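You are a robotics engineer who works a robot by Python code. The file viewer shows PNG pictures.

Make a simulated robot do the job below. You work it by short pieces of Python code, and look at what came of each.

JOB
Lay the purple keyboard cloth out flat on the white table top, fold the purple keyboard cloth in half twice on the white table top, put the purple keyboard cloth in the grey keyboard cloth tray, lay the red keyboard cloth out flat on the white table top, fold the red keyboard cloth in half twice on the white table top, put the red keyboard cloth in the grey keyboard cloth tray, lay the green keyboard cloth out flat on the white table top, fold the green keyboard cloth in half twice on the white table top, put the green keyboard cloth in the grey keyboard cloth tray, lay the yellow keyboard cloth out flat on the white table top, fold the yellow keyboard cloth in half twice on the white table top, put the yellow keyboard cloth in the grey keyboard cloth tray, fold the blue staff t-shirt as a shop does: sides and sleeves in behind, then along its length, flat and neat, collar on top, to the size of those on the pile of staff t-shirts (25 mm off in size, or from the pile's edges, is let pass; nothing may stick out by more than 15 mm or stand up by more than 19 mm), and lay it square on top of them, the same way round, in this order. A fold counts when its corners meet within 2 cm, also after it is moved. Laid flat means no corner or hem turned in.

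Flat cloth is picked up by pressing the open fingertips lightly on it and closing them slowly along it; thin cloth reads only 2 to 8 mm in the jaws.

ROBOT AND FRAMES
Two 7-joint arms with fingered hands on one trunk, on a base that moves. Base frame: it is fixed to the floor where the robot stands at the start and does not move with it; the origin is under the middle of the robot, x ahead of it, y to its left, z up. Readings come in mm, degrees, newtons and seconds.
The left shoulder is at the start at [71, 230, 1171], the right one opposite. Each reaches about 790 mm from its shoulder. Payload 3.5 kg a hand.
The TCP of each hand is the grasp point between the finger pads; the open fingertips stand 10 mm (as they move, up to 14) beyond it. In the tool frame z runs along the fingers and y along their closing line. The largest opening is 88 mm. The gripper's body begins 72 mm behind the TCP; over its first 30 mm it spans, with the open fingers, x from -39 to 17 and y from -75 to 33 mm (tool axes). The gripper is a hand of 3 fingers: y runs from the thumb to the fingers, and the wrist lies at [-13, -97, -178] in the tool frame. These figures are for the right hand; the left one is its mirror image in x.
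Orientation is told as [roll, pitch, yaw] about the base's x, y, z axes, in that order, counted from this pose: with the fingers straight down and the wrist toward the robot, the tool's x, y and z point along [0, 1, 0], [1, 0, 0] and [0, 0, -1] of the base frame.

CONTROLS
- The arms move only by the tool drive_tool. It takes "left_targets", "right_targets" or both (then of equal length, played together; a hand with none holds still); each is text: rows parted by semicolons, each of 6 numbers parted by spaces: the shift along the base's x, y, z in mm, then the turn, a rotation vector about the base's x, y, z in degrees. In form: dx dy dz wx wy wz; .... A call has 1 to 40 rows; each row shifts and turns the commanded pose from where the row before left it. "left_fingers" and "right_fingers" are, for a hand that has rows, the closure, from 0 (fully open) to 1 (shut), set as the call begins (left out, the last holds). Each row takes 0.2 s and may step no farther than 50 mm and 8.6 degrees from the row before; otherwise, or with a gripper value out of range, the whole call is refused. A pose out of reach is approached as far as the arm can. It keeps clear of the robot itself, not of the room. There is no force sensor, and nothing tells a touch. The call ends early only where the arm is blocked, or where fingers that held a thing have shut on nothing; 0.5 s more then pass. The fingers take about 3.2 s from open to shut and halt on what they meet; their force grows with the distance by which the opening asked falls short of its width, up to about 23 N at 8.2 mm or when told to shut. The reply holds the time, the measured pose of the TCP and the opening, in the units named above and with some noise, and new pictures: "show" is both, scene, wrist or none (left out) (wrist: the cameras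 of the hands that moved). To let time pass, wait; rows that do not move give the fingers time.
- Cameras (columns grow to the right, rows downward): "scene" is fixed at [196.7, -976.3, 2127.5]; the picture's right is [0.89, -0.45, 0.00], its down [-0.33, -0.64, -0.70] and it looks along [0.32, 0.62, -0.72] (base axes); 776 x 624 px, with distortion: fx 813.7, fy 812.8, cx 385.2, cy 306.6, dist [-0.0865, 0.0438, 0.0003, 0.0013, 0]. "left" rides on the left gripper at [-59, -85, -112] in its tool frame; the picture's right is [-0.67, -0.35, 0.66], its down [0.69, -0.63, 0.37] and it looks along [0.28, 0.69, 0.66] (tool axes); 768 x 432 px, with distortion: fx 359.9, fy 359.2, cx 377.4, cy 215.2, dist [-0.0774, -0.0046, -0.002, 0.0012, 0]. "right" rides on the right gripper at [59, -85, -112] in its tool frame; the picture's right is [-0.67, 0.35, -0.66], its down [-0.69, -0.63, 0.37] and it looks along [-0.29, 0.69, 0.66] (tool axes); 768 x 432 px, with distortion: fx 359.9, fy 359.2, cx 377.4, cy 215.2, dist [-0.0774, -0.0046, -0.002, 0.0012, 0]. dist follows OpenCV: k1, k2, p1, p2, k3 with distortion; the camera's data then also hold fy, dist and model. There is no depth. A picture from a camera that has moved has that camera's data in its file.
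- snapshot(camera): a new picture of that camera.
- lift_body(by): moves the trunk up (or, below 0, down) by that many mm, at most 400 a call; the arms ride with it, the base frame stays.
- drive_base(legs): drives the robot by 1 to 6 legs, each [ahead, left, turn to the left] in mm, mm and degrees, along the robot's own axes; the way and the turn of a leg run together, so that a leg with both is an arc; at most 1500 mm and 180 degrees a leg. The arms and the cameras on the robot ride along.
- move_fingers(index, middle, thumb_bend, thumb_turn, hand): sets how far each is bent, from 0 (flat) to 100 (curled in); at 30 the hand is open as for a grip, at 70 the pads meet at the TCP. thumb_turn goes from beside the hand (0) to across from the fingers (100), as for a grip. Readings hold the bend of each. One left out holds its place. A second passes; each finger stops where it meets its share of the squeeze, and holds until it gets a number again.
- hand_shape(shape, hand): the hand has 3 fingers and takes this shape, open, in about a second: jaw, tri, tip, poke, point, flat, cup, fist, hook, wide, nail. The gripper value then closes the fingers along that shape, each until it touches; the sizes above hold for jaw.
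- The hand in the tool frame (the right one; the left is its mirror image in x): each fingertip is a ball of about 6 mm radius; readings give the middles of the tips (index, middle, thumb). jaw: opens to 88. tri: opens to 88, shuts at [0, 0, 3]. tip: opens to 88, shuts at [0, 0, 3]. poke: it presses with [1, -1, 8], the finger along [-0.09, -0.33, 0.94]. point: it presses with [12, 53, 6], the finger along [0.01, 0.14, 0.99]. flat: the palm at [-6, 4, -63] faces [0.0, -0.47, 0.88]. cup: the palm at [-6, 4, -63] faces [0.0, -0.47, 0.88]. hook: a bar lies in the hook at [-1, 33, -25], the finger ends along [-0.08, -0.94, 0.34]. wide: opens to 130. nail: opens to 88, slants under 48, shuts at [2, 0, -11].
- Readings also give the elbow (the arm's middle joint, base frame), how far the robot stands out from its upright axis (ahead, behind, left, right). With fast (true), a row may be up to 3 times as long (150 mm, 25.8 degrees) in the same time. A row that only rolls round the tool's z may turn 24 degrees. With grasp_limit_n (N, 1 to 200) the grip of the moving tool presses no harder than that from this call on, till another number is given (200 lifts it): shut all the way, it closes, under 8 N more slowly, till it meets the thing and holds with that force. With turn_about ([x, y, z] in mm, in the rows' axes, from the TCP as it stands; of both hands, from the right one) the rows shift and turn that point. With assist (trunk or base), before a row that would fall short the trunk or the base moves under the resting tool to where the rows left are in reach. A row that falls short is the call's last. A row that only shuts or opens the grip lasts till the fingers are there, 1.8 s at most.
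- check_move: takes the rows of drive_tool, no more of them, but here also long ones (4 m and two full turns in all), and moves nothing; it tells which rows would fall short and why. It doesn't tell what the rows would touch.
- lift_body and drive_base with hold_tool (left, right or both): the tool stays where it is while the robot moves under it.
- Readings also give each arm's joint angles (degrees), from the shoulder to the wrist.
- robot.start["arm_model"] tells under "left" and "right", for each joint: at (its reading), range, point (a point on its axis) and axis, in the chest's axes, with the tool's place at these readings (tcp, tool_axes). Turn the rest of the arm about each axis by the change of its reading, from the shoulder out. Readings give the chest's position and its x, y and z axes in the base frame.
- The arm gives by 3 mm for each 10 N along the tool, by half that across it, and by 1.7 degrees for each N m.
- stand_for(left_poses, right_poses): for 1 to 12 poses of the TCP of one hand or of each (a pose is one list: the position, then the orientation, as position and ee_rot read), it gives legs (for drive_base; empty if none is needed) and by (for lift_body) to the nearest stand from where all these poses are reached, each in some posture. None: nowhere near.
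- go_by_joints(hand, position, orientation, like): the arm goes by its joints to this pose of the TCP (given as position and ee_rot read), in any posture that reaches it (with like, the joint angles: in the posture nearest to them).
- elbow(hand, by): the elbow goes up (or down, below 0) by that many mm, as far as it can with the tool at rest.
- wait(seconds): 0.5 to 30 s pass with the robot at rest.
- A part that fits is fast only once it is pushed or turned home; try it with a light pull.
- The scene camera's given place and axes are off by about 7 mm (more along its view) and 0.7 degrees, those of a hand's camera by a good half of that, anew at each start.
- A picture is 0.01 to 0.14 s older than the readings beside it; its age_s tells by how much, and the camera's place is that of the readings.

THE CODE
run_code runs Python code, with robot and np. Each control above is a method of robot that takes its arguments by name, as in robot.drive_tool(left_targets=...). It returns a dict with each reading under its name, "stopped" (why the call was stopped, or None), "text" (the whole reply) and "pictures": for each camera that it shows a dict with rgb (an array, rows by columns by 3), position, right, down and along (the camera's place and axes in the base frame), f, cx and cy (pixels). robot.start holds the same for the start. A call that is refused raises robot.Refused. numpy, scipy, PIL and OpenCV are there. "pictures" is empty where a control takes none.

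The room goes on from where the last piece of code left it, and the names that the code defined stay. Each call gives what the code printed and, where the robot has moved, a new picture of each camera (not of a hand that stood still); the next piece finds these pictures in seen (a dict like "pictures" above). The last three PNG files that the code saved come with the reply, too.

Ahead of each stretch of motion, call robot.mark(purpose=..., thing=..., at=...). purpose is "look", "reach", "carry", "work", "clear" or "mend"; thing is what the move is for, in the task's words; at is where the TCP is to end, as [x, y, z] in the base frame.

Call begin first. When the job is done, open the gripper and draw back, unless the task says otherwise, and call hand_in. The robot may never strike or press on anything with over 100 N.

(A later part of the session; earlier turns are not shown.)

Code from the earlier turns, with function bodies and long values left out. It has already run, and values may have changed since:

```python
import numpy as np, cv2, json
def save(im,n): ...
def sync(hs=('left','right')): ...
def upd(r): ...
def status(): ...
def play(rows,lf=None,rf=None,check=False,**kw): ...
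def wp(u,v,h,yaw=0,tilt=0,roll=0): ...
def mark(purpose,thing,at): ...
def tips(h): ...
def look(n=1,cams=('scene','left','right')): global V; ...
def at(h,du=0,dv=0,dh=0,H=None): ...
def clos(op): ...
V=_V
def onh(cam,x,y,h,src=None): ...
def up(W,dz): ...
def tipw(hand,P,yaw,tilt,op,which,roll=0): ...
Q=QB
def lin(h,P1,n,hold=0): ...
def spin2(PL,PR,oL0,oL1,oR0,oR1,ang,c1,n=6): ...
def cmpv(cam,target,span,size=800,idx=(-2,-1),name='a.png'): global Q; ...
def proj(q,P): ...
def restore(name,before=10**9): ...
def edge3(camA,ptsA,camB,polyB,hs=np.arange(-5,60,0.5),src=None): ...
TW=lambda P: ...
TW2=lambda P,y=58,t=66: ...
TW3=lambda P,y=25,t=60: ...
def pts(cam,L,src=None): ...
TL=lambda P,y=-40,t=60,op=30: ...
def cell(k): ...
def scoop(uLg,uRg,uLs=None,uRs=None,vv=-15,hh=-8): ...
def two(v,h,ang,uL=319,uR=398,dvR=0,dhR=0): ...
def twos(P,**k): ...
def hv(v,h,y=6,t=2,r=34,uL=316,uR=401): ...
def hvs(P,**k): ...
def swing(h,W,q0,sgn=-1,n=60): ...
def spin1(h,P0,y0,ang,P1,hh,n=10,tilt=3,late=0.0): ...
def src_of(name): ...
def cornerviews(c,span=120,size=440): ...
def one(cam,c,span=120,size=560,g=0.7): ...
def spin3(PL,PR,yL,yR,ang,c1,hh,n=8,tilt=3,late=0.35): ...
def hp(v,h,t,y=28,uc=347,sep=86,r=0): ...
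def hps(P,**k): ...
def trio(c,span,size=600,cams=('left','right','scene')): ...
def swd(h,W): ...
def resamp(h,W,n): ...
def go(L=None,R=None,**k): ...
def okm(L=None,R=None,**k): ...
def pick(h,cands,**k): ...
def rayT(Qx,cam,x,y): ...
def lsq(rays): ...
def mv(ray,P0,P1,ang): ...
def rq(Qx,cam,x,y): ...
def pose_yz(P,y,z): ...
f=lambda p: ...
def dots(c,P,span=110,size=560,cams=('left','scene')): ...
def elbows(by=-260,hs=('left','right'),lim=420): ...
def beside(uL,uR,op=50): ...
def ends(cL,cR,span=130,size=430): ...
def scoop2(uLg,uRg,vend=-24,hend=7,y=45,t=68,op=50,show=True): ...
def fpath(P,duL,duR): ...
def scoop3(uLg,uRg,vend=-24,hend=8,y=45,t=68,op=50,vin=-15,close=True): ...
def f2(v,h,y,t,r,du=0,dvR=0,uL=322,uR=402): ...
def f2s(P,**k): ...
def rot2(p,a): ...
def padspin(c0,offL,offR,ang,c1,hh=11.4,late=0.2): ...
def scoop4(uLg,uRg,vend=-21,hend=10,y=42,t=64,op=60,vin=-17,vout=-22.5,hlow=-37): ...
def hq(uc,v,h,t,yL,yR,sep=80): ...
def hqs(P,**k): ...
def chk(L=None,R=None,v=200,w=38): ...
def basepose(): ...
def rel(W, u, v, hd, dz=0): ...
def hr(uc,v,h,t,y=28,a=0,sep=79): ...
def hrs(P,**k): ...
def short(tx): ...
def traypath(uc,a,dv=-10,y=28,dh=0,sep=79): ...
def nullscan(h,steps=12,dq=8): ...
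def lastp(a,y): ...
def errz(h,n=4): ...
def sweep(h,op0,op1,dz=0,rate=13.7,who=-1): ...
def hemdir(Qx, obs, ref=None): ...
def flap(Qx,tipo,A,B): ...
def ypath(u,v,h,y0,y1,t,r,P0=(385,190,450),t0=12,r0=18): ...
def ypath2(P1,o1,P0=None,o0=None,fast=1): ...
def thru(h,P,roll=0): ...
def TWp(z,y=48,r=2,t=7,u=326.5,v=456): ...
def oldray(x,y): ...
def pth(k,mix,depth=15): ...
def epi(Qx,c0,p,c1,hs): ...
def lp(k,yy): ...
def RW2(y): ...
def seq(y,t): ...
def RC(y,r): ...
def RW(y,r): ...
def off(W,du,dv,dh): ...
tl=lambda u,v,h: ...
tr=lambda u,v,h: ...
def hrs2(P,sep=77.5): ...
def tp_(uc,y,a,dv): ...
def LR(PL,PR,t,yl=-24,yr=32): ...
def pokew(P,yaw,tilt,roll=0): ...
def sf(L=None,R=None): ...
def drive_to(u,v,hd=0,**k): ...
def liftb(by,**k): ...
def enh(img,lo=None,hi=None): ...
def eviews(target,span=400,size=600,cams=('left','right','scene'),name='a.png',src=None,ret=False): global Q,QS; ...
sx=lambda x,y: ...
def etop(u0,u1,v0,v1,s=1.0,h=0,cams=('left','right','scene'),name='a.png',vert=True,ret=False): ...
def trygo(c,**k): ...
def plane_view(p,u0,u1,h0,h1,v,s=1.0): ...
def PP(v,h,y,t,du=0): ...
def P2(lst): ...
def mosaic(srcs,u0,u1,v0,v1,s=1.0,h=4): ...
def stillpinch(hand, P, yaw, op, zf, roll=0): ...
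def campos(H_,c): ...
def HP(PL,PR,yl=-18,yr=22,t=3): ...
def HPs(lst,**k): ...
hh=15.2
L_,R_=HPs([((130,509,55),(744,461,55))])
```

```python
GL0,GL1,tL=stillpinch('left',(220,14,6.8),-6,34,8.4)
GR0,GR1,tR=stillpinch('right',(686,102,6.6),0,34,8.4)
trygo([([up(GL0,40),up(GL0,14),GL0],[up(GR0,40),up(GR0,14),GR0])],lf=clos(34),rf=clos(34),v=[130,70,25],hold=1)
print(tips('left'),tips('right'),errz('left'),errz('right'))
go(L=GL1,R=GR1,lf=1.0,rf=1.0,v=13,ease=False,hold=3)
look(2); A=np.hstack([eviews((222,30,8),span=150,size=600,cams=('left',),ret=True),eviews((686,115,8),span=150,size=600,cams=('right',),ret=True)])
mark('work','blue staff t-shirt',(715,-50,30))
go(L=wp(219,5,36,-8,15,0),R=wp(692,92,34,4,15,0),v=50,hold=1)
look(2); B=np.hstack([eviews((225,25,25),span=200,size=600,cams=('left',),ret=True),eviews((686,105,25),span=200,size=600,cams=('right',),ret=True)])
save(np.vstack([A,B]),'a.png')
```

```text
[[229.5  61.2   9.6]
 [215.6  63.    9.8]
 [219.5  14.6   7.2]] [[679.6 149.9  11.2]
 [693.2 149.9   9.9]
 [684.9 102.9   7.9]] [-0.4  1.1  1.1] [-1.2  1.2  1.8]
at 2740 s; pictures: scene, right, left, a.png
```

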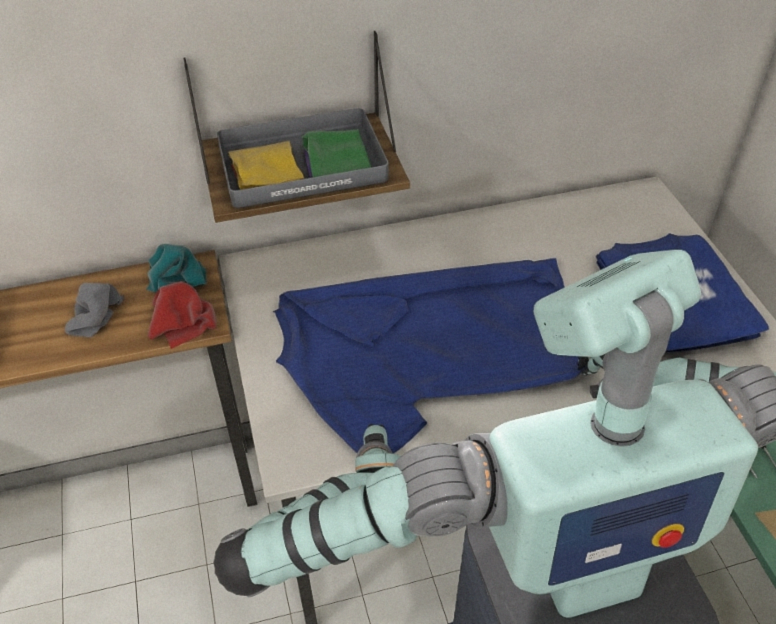

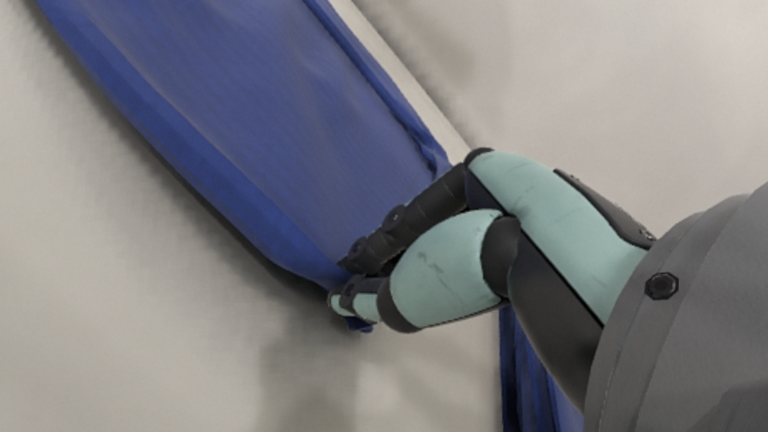

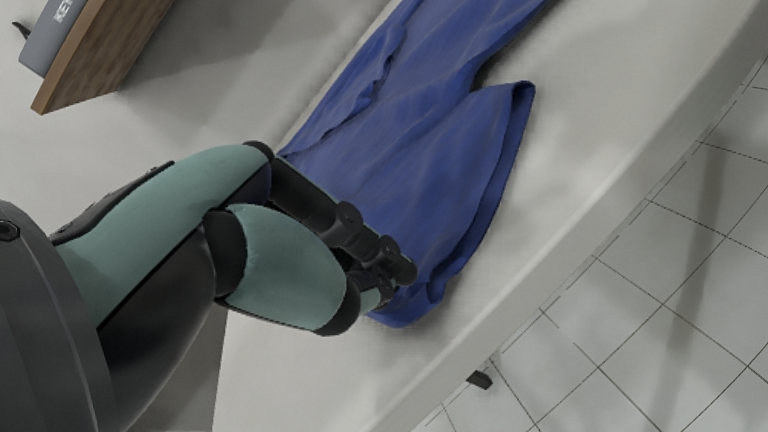

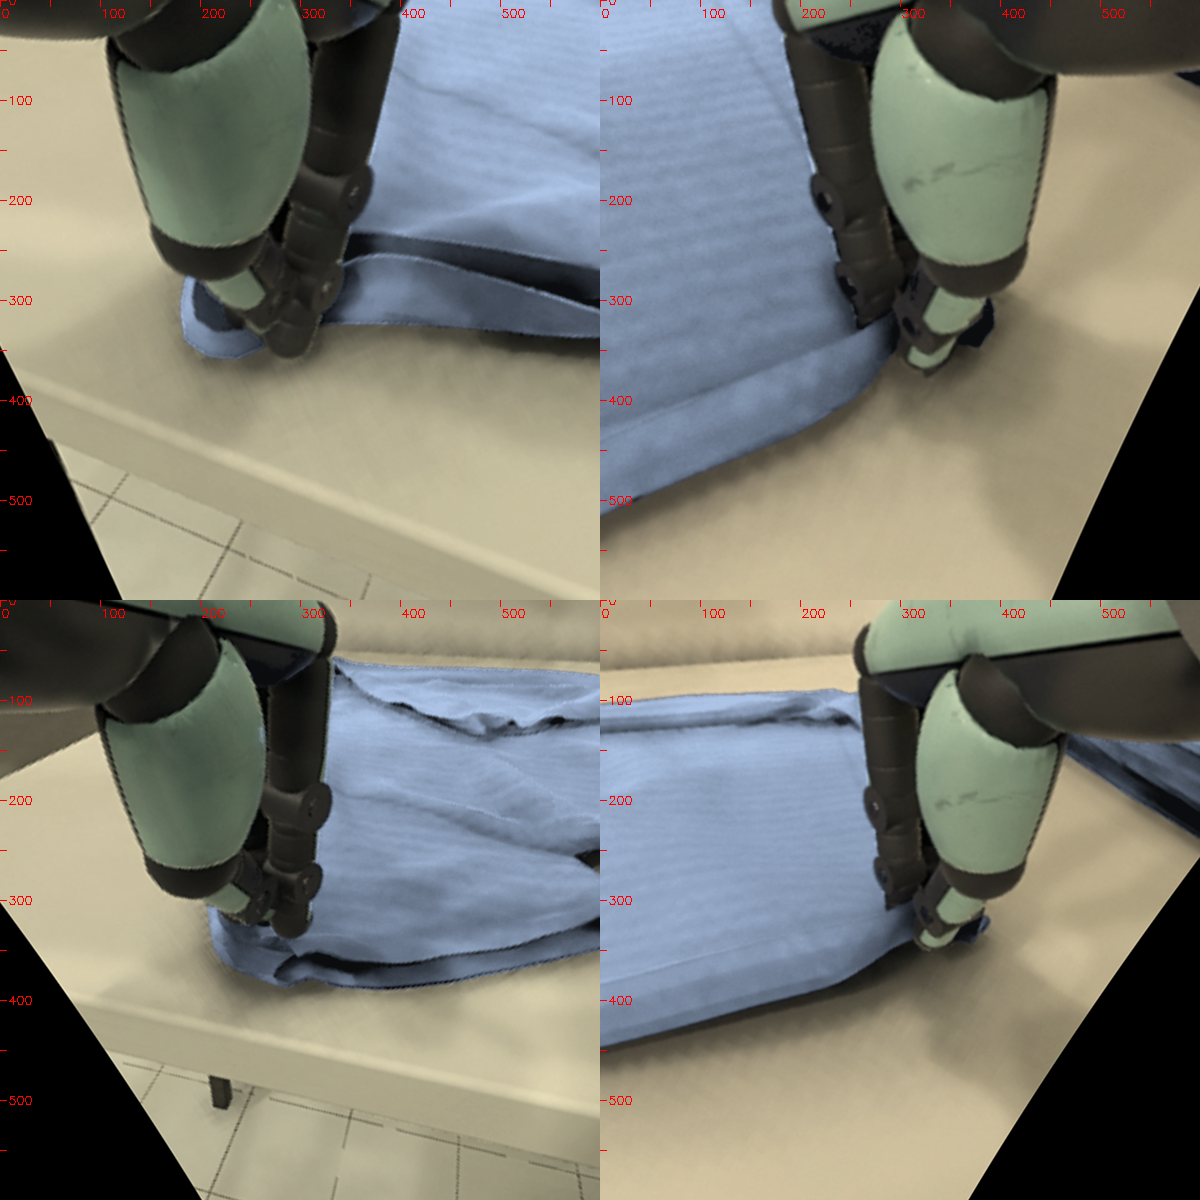

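```python
go(L=wp(219,8,62,-8,15,0),v=50,hold=1)
look(2); print(tips('left'))
save(np.hstack([eviews((222,25,30),span=200,size=700,cams=('left',),ret=True),eviews((222,25,30),span=300,size=700,cams=('scene',),ret=True)]),'a.png')
```

```text
[[229.3  12.1  57.7]
 [209.2  11.7  59. ]
 [218.2  11.5  62.7]]
at 2742 s; pictures: scene, left, a.png
```

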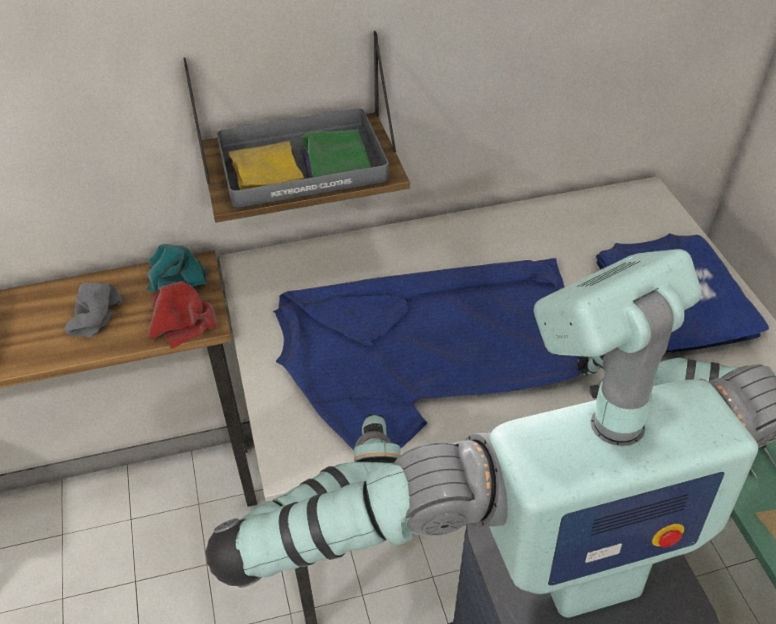

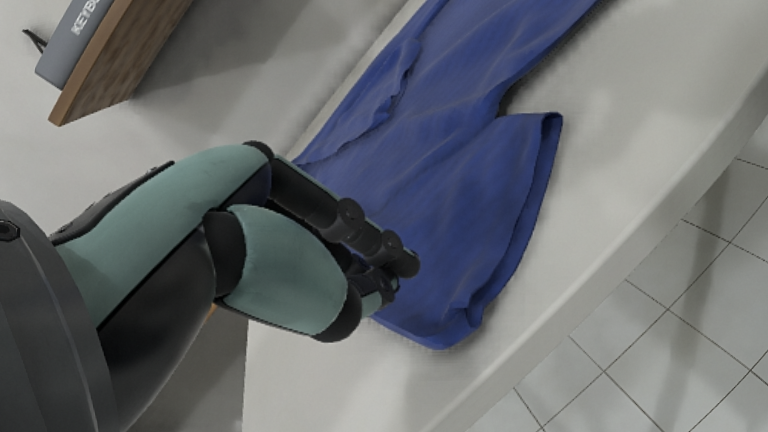

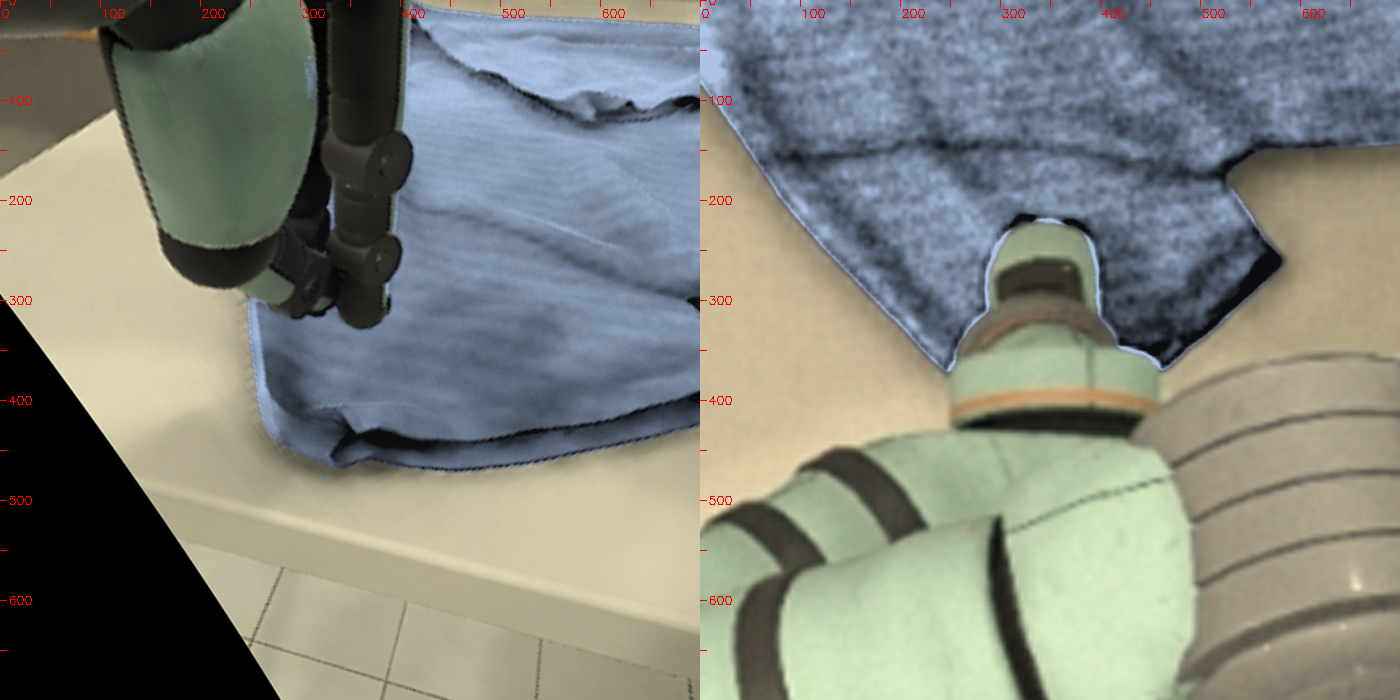

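```python
eviews((222,25,30),span=200,size=700,cams=('left',),ret=True)
for p in((335,465),(285,450),(260,400),(450,470)): print(onh('left',*p,4,Q).round(1))
print(src_of('scoop4')); print(src_of('beside'))
mark('mend','blue staff t-shirt',(218,-10,12))
F=tipw('left',(222,52,8.6),-6,0,30,'fingers')
go(L=[up(F,35)],lf=clos(30),v=100,hold=2)
go(L=[F],v=40,hold=1)
go(L=off(F,0,-38,0),R=at('right',6,-38,-6),v=40,hold=1)
go(L=[off(F,0,-38,25),wp(200,-35,70,-10,20,0)],v=90,hold=1)
look(3)
save(np.hstack([etop(140,340,-60,120,3.8,3,cams=('left',),ret=True),eviews((222,-10,3),span=180,size=684,cams=('left',),ret=True)]),'a.png')
etop(40,840,-60,560,1.2,8,cams=('scene',),name='c.png')
```

```text
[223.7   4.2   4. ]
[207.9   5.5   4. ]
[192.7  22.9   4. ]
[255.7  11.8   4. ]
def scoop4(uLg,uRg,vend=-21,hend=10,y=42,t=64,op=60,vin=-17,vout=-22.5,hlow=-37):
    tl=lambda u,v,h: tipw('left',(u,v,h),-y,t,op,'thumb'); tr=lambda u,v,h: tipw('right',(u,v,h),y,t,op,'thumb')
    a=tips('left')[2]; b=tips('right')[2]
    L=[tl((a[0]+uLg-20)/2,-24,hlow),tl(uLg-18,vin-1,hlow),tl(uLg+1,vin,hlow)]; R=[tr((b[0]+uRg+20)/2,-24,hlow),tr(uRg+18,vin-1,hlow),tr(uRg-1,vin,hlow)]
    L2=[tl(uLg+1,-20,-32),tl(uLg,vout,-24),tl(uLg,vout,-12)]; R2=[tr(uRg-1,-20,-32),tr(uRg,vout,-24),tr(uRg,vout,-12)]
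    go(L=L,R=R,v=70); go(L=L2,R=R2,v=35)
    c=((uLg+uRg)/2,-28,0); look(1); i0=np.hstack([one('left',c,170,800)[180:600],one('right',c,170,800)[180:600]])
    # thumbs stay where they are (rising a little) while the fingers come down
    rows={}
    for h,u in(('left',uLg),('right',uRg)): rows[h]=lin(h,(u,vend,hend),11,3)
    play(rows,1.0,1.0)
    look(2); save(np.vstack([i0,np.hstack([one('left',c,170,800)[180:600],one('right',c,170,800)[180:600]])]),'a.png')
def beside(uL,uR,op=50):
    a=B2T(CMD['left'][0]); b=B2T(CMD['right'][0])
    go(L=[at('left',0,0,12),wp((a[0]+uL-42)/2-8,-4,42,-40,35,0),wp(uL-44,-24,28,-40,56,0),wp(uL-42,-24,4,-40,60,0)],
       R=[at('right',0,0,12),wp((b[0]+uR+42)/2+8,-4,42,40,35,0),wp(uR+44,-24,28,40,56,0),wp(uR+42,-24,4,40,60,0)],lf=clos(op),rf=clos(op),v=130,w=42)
at 2749 s; pictures: scene, right, left, a.png, c.png
```

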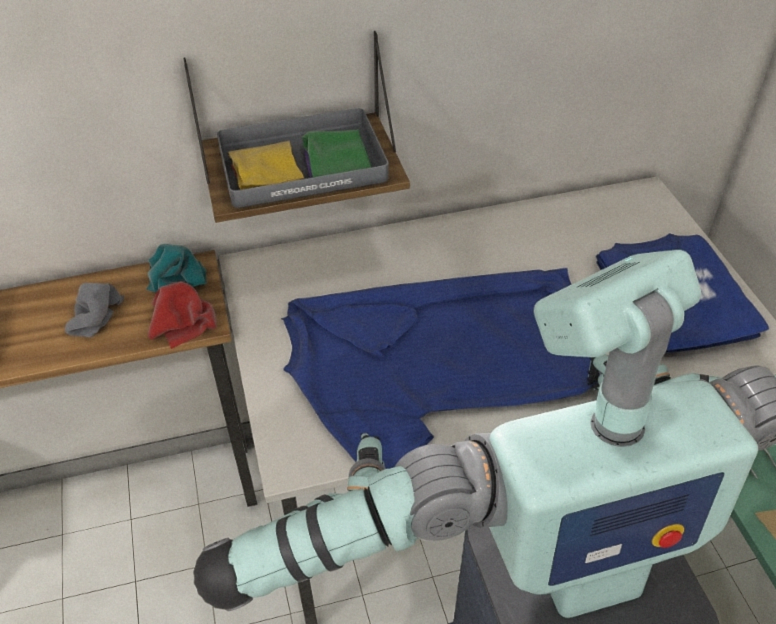

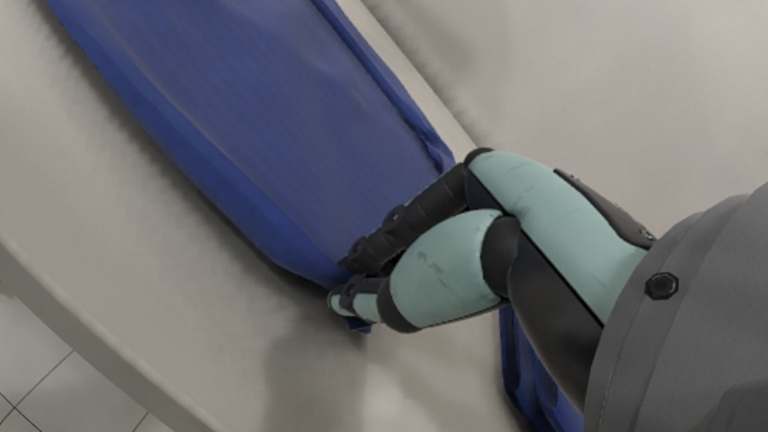

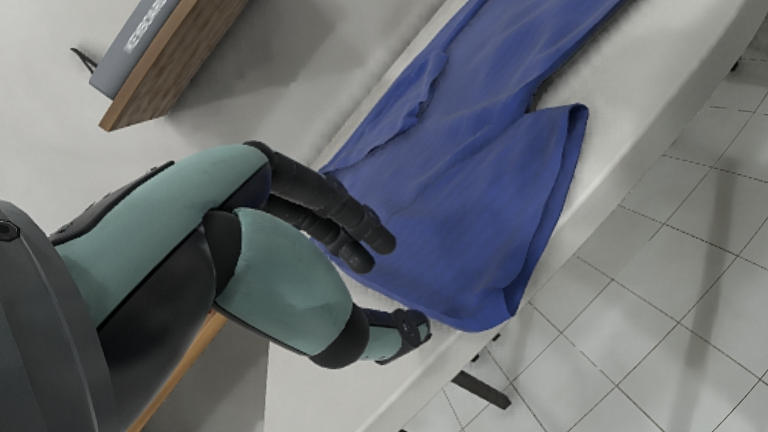

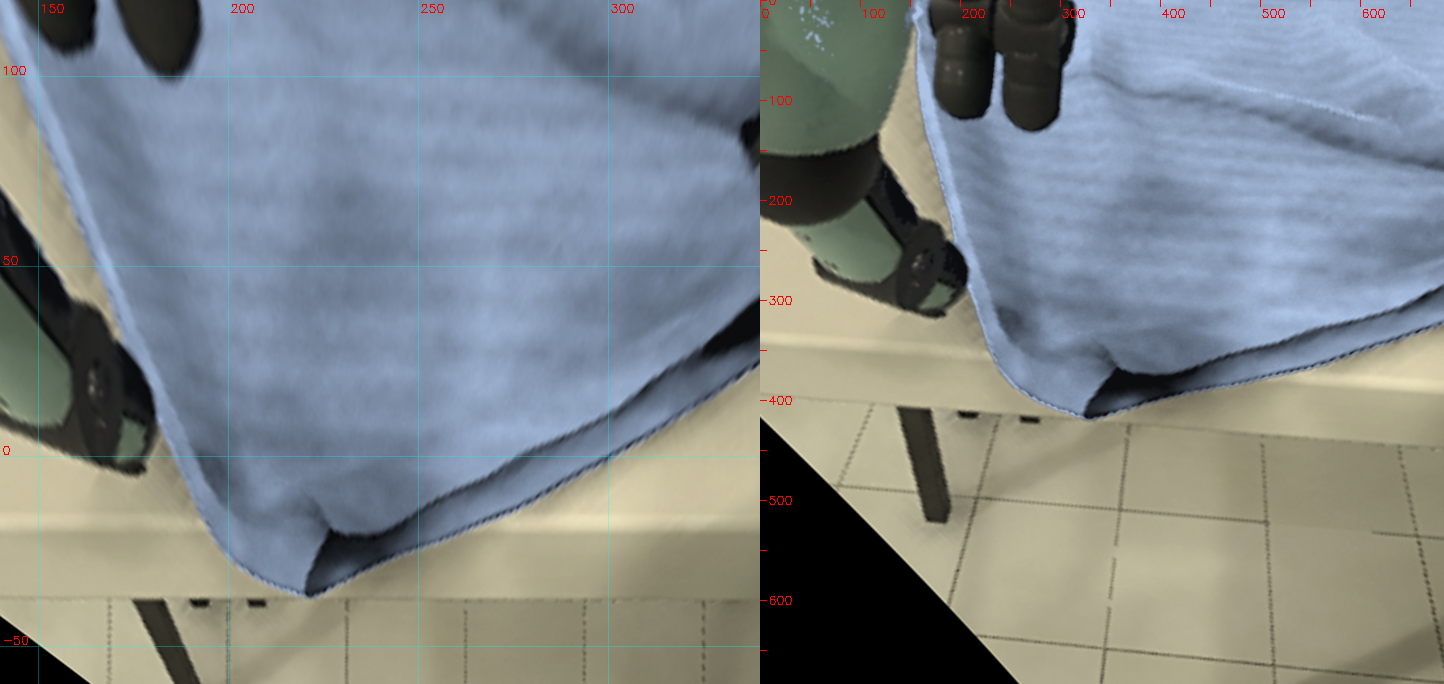

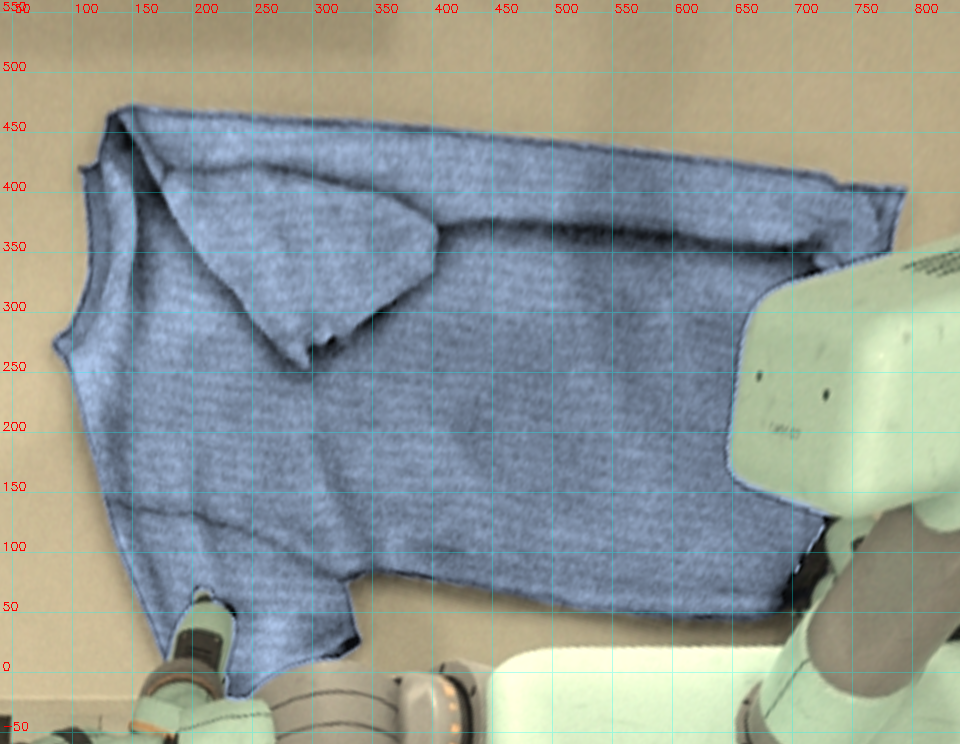

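```python
T_=lambda u,v,h,t=55: tipw('left',(u,v,h),-18,t,40,'thumb')
trygo([([T_(200,-62,20,42),T_(206,-50,-16),T_(213,-22,-15)],None)],lf=clos(40),v=[110,90,45],hold=1)
look(1); A=eviews((216,-22,3),span=140,size=560,cams=('left',),ret=True)
rows={'left':lin('left',(214,-16,11.5),8,4)}
play(rows,1.0,None)
look(1); B=eviews((216,-22,3),span=140,size=560,cams=('left',),ret=True)
go(L=wp(214,-30,38,-15,50,0),v=50,hold=1)
look(2); C=eviews((216,-18,22),span=180,size=560,cams=('left',),ret=True)
save(np.hstack([A,B,C]),'a.png'); status()
```

```text
left T [213.7 -27.8  36.7] ytr [-14.9  49.7  -0. ] open 0.0 err [-0.3  2.2 -1.3] elbow [ -25.  -379.1  239. ] q [-15.  57. -44. 118. -85. -49. 144.]
right T [696.9  55.5  27. ] ytr [ 4.1 14.8 -0.1] open 0.0 err [-1.1  1.5 -1. ] elbow [ 940.2 -256.1  238. ] q [ 13.  58. -46. 124.  12. -65.  89.]
t 2755.1 base [ 457.4 -352.7] -0.1 chest [ 457.2 -355.2  412.1] bow 5.4 [-268.0, 186.0] stopped None
at 2755 s; pictures: scene, left, a.png
```

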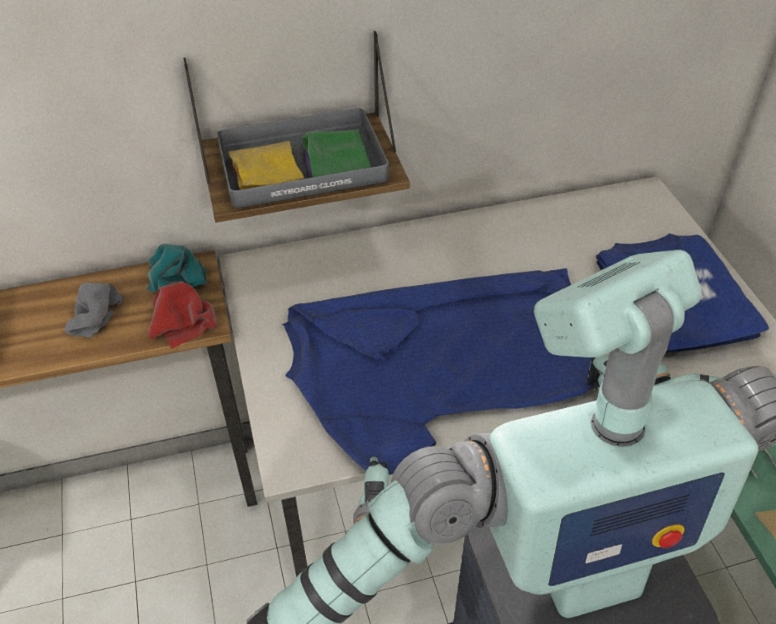

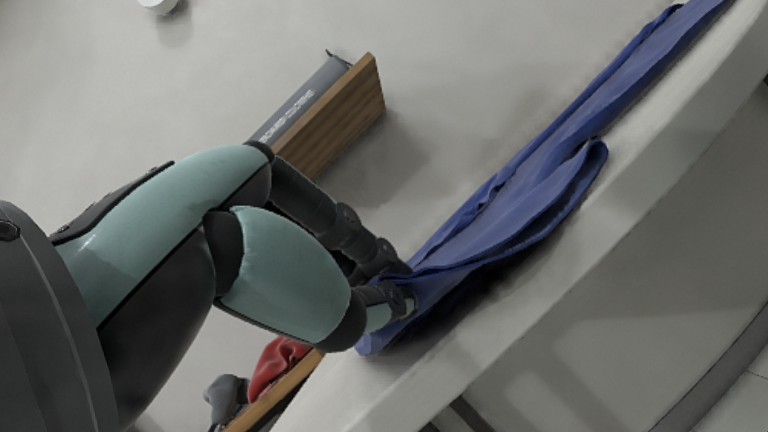

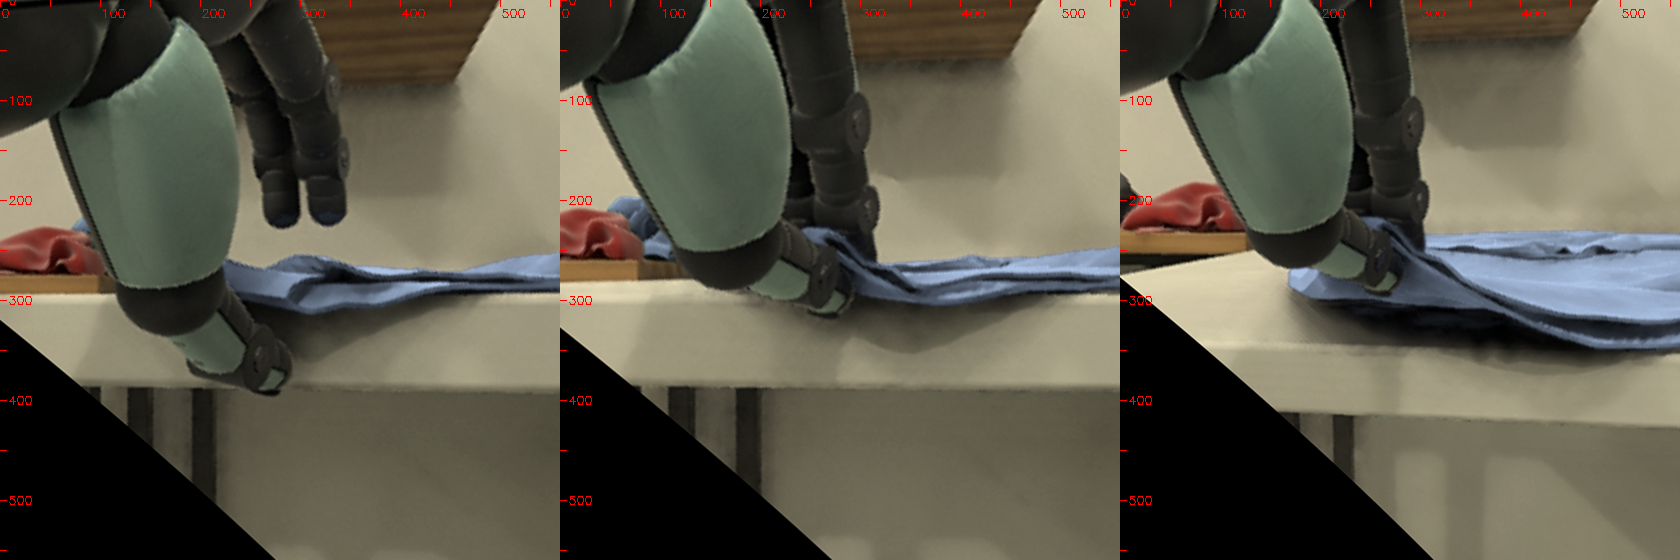

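```python
mark('work','blue staff t-shirt',(250,273,22))
trygo([([wp(236,-76,34,-y,t,0)],[wp(711,55,26,6,15,0)]) for y,t in((24,28),(30,22),(34,15))],v=60,w=25)
drive_to(457,-430,0)
look(2); status()
A=etop(40,840,-180,420,1.1,8,cams=('scene',),ret=True)
Lt=[wp(240,-62,112,-20,20,0),wp(243,50,200,-14,5,0),wp(246,150,138,-8,-8,0)]
Rt=[wp(713,12,52,6,10,0),wp(717,58,80,5,0,0),wp(720,95,66,4,-15,0)]
trygo([(Lt,Rt)],v=110,w=30,hold=1)
look(2); status()
B=etop(40,840,-180,420,1.1,8,cams=('scene',),ret=True)
save(np.hstack([A,B]),'a.png')
```

```text
left T [ 235.3 -156.9   32.3] ytr [-23.9  27.8  -0.2] open 0.0 err [0. 0. 0.] elbow [ -57.6 -438.   287. ] q [-13.  69. -47. 133. -46. -38. 107.]
right T [709.6 -27.   25.5] ytr [ 6.1 15.  -0.1] open 0.0 err [0. 0. 0.] elbow [ 949.8 -341.   251. ] q [ 12.  62. -46. 123.  11. -59.  88.]
t 2758.5 base [ 457.5 -437.5] 0.1 chest [ 456.8 -438.4  412.1] bow 5.4 [-268.0, 187.0] stopped None
left T [245.8 151.  138. ] ytr [-8. -8.  0.] open 0.0 err [-0.2  1.   0. ] elbow [  42.4 -144.4  347.1] q [ 64.  53. -58.  87.  80. -77.  63.]
right T [720.3  95.9  65.6] ytr [  4.2 -14.8   0.1] open 0.0 err [ 0.3  0.9 -0.4] elbow [ 899.5 -188.   305. ] q [ 50.  55. -52.  90.  77. -78.  62.]
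t 2763.2 base [ 457.6 -437.3] 0.1 chest [ 457.1 -434.4  411.4] bow 5.6 [-268.0, 187.0] stopped None
at 2764 s; pictures: scene, right, left, a.png
```

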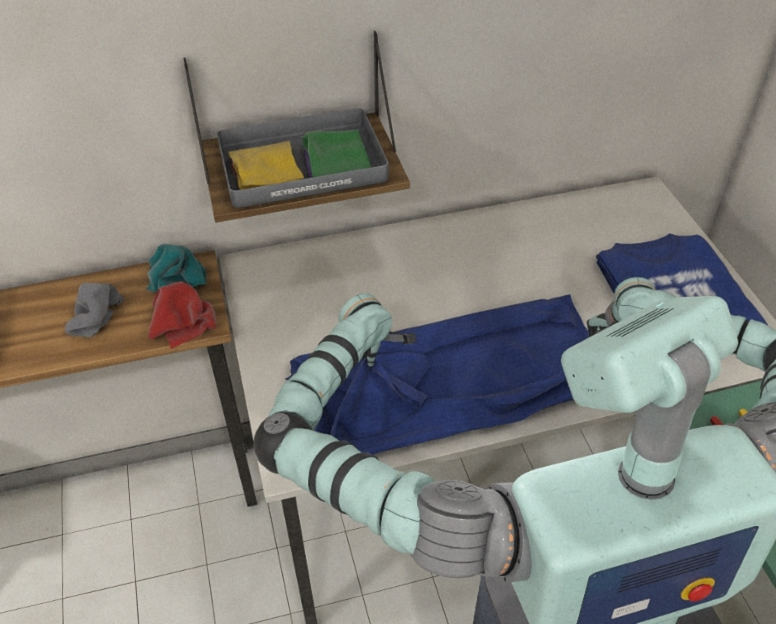

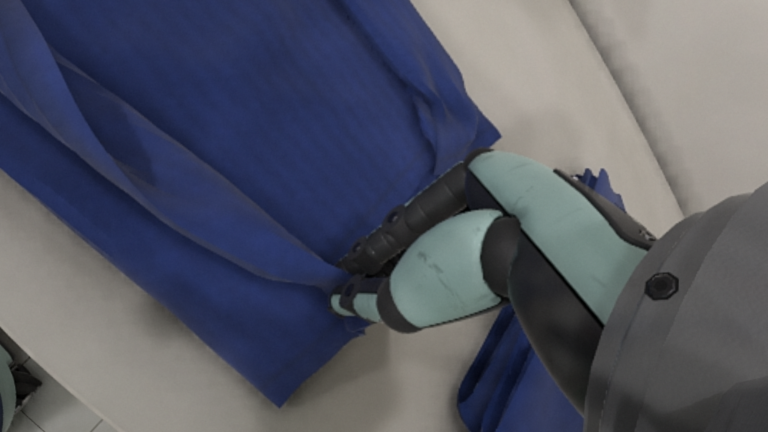

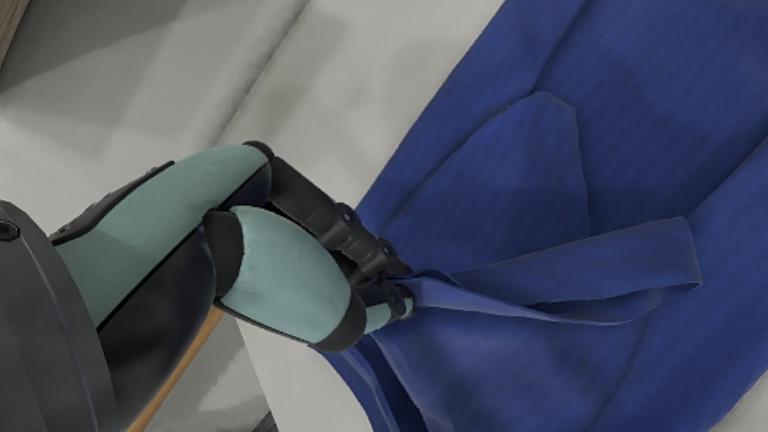

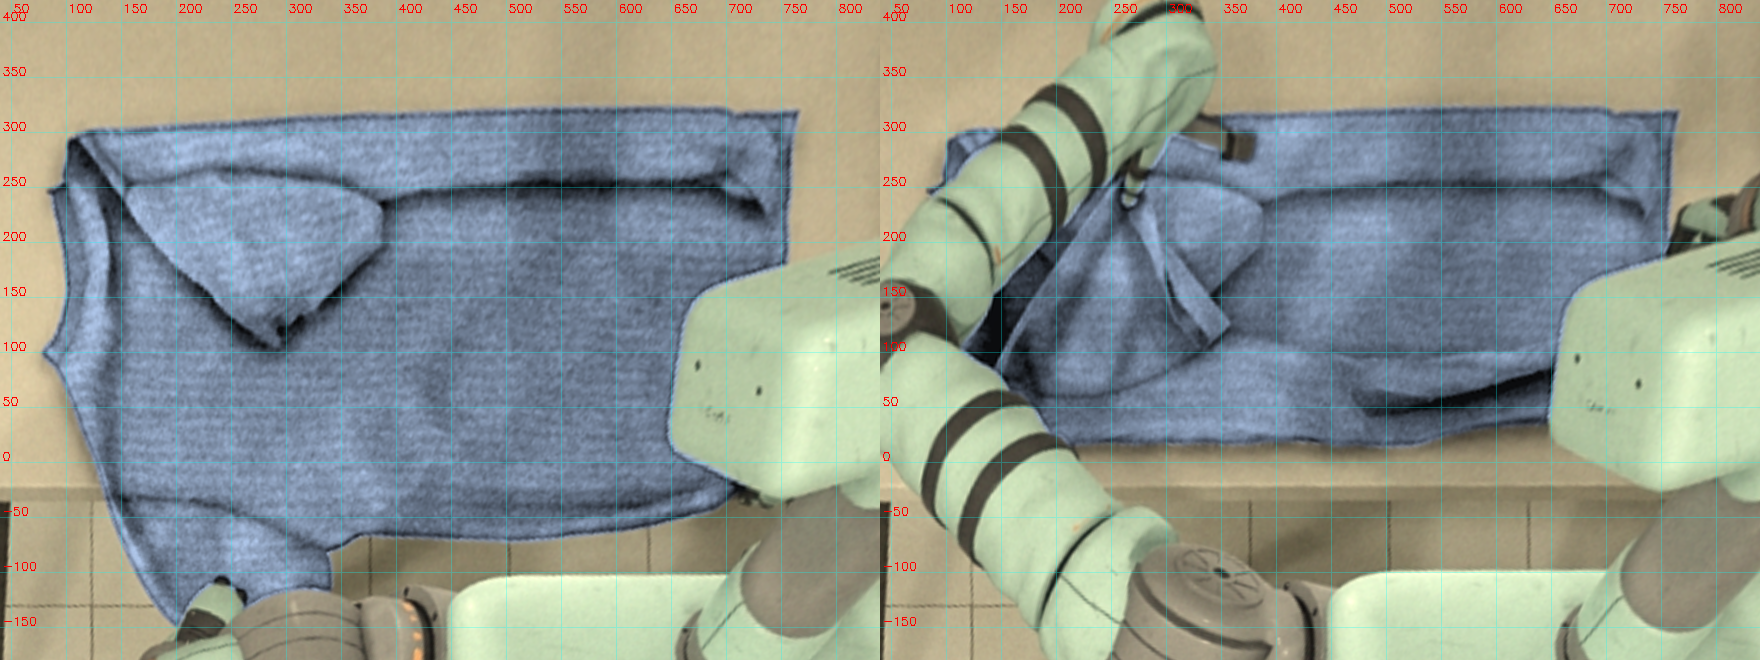

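```python
drive_to(470,-285,0,hold_tool='both')
Lt=[wp(240,195,95,-6,-20,0),wp(234,226,50,-4,-32,0)]
Rt=[wp(728,112,56,3,-28,0),wp(736,122,40,2,-38,0)]
trygo([(Lt,Rt)],v=70,w=25,hold=2)
look(3); status()
save(np.hstack([etop(60,480,-20,340,2.0,8,cams=('left',),ret=True),etop(380,800,-20,340,2.0,8,cams=('right',),ret=True)]),'a.png')
save(np.hstack([enh(V['left']['rgb']),enh(V['right']['rgb'])]),'b.png')
etop(40,840,-40,400,1.2,8,cams=('scene',),name='c.png')
```

```text
left T [234.6 226.3  50.2] ytr [ -4.2 -32.2  -0.1] open 0.0 err [0.6 0.3 0.2] elbow [ 62.9   7.  322. ] q [ 60.  50. -64.  79.  97. -88.  63.]
right T [735.6 122.2  40. ] ytr [  2.2 -38.    0. ] open 0.0 err [-0.4  0.2  0. ] elbow [933.6 -53.2 316. ] q [ 48.  61. -60. 100.  97. -93.  73.]
t 2770.4 base [ 472.  -280.1] -0.1 chest [ 470.  -279.3  412.8] bow 5.5 [-269.0, 186.0] stopped None
at 2772 s; pictures: scene, right, left, a.png, b.png, c.png
```

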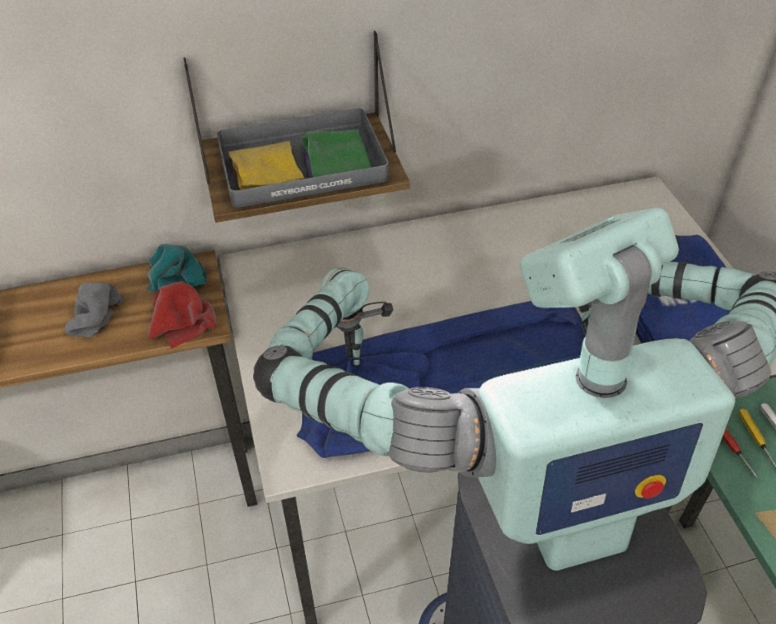

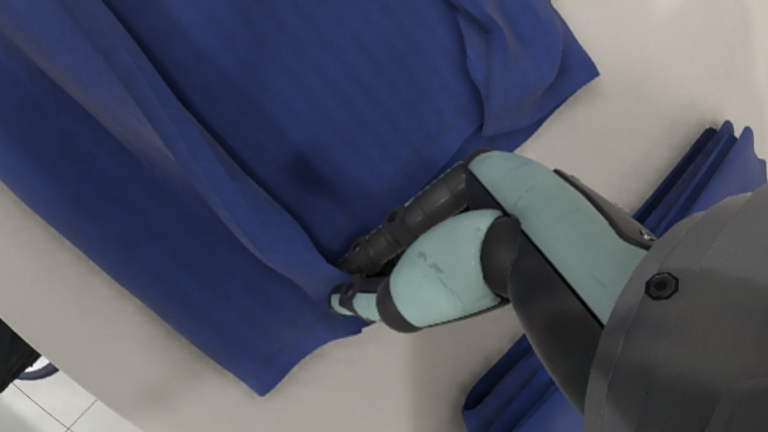

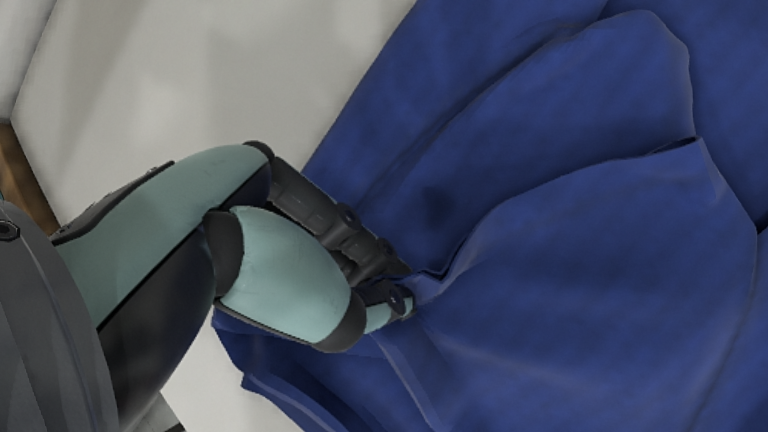

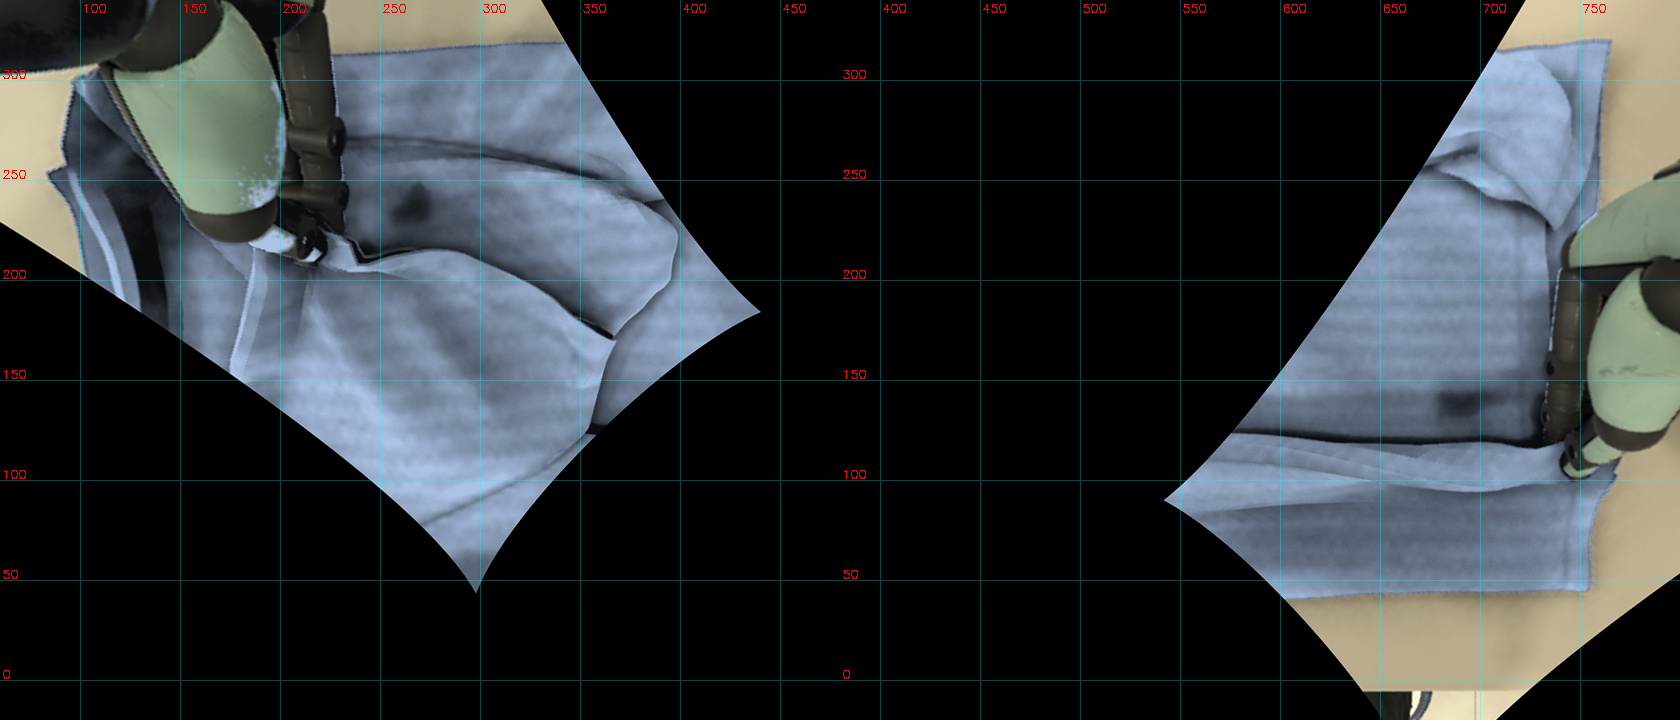

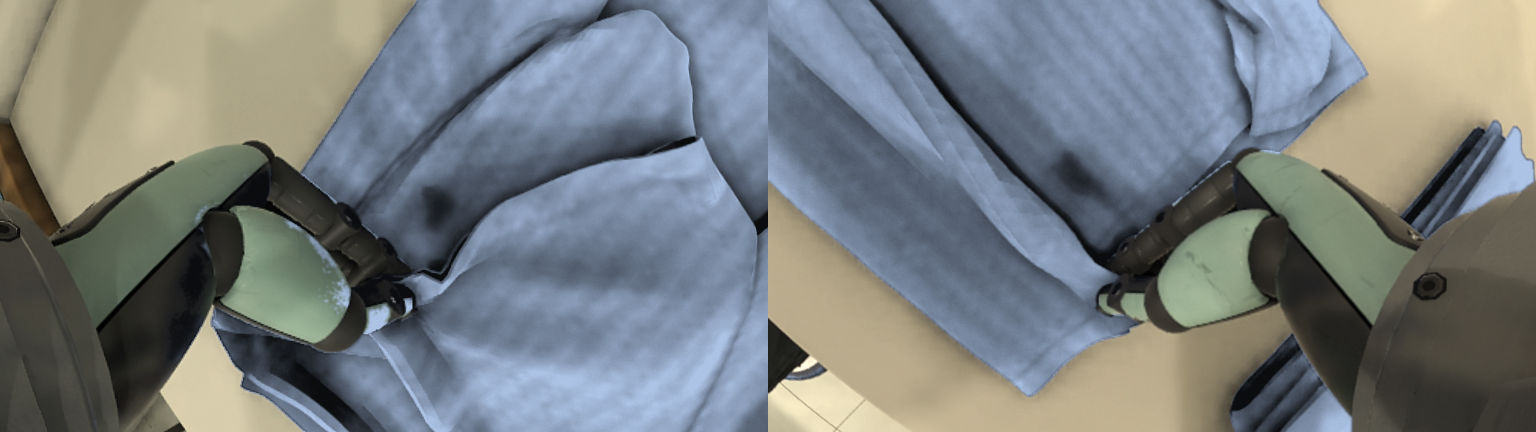

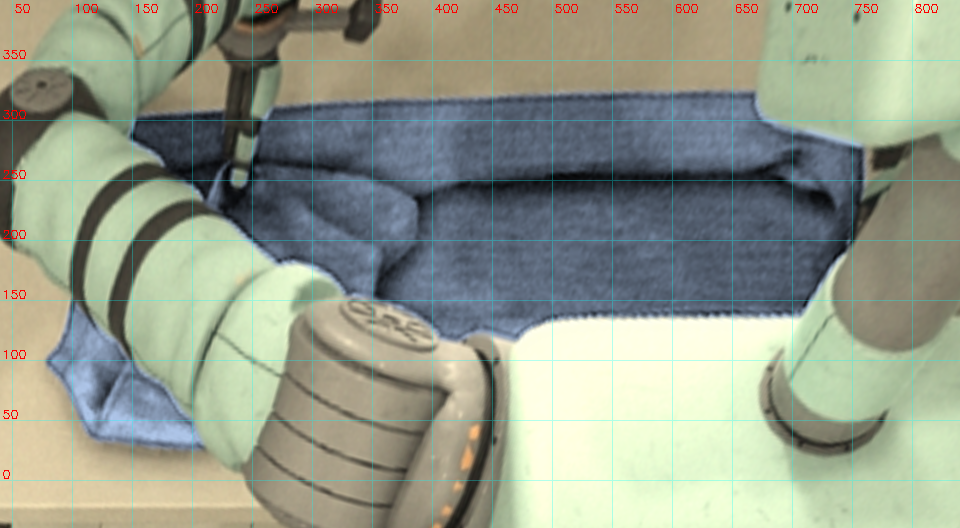

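```python
trygo([([wp(236,240,25,-4,-t,0)],[wp(739,136,19,2,-t-4,0)]) for t in(38,32)],v=35,w=20,hold=1)
mark('clear','blue staff t-shirt',(745,165,110))
for h in('left','right'):
    upd(robot.move_fingers(index=70,middle=70,thumb_bend=46,hand=h))
sync()
look(1); A=np.hstack([eviews((240,225,20),span=200,size=600,cams=('left',),ret=True),eviews((725,125,15),span=200,size=600,cams=('right',),ret=True)])
go(L=[at('left',0,14,3),wp(236,262,50,-5,-28,0)],R=[at('right',2,14,2),wp(744,160,44,3,-32,0)],v=45,w=25)
go(L=wp(225,250,100,-8,-18,0),R=wp(750,160,100,8,-20,0),lf=clos(34),rf=clos(34),v=90,hold=1)
look(1); B=np.hstack([eviews((240,225,20),span=240,size=600,cams=('left',),ret=True),eviews((705,125,15),span=240,size=600,cams=('right',),ret=True)])
save(np.vstack([A,B]),'b.png')
mark('reach','blue staff t-shirt',(480,60,15))
trygo([([wp(250,110,210,-22,-14,0)],[wp(660,110,210,22,-14,0)])],v=170,hold=1)
look(3); Va=V; status()
save(np.hstack([etop(160,560,-10,350,2.1,8,cams=('left',),ret=True),etop(340,780,-10,350,2.1,8,cams=('right',),ret=True)]),'a.png')
```

```text
left T [249.7 109.8 209.5] ytr [-22.  -13.7   0.2] open 33.5 err [-0.3 -0.2 -0.5] elbow [-30.9 -76.9 421. ] q [ 61.  80. -55. 133.  96. -84.  72.]
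right T [659.2 110.  209.2] ytr [ 21.8 -14.2   0. ] open 32.9 err [-0.8  0.  -0.8] elbow [952.4 -50.3 393. ] q [ 60.  72. -52. 132.  97. -94.  80.]
t 2781.2 base [ 472.  -280.1] -0.1 chest [ 469.7 -280.   412.8] bow 5.5 [-269.0, 186.0] stopped None
at 2781 s; pictures: scene, right, left, b.png, a.png
```

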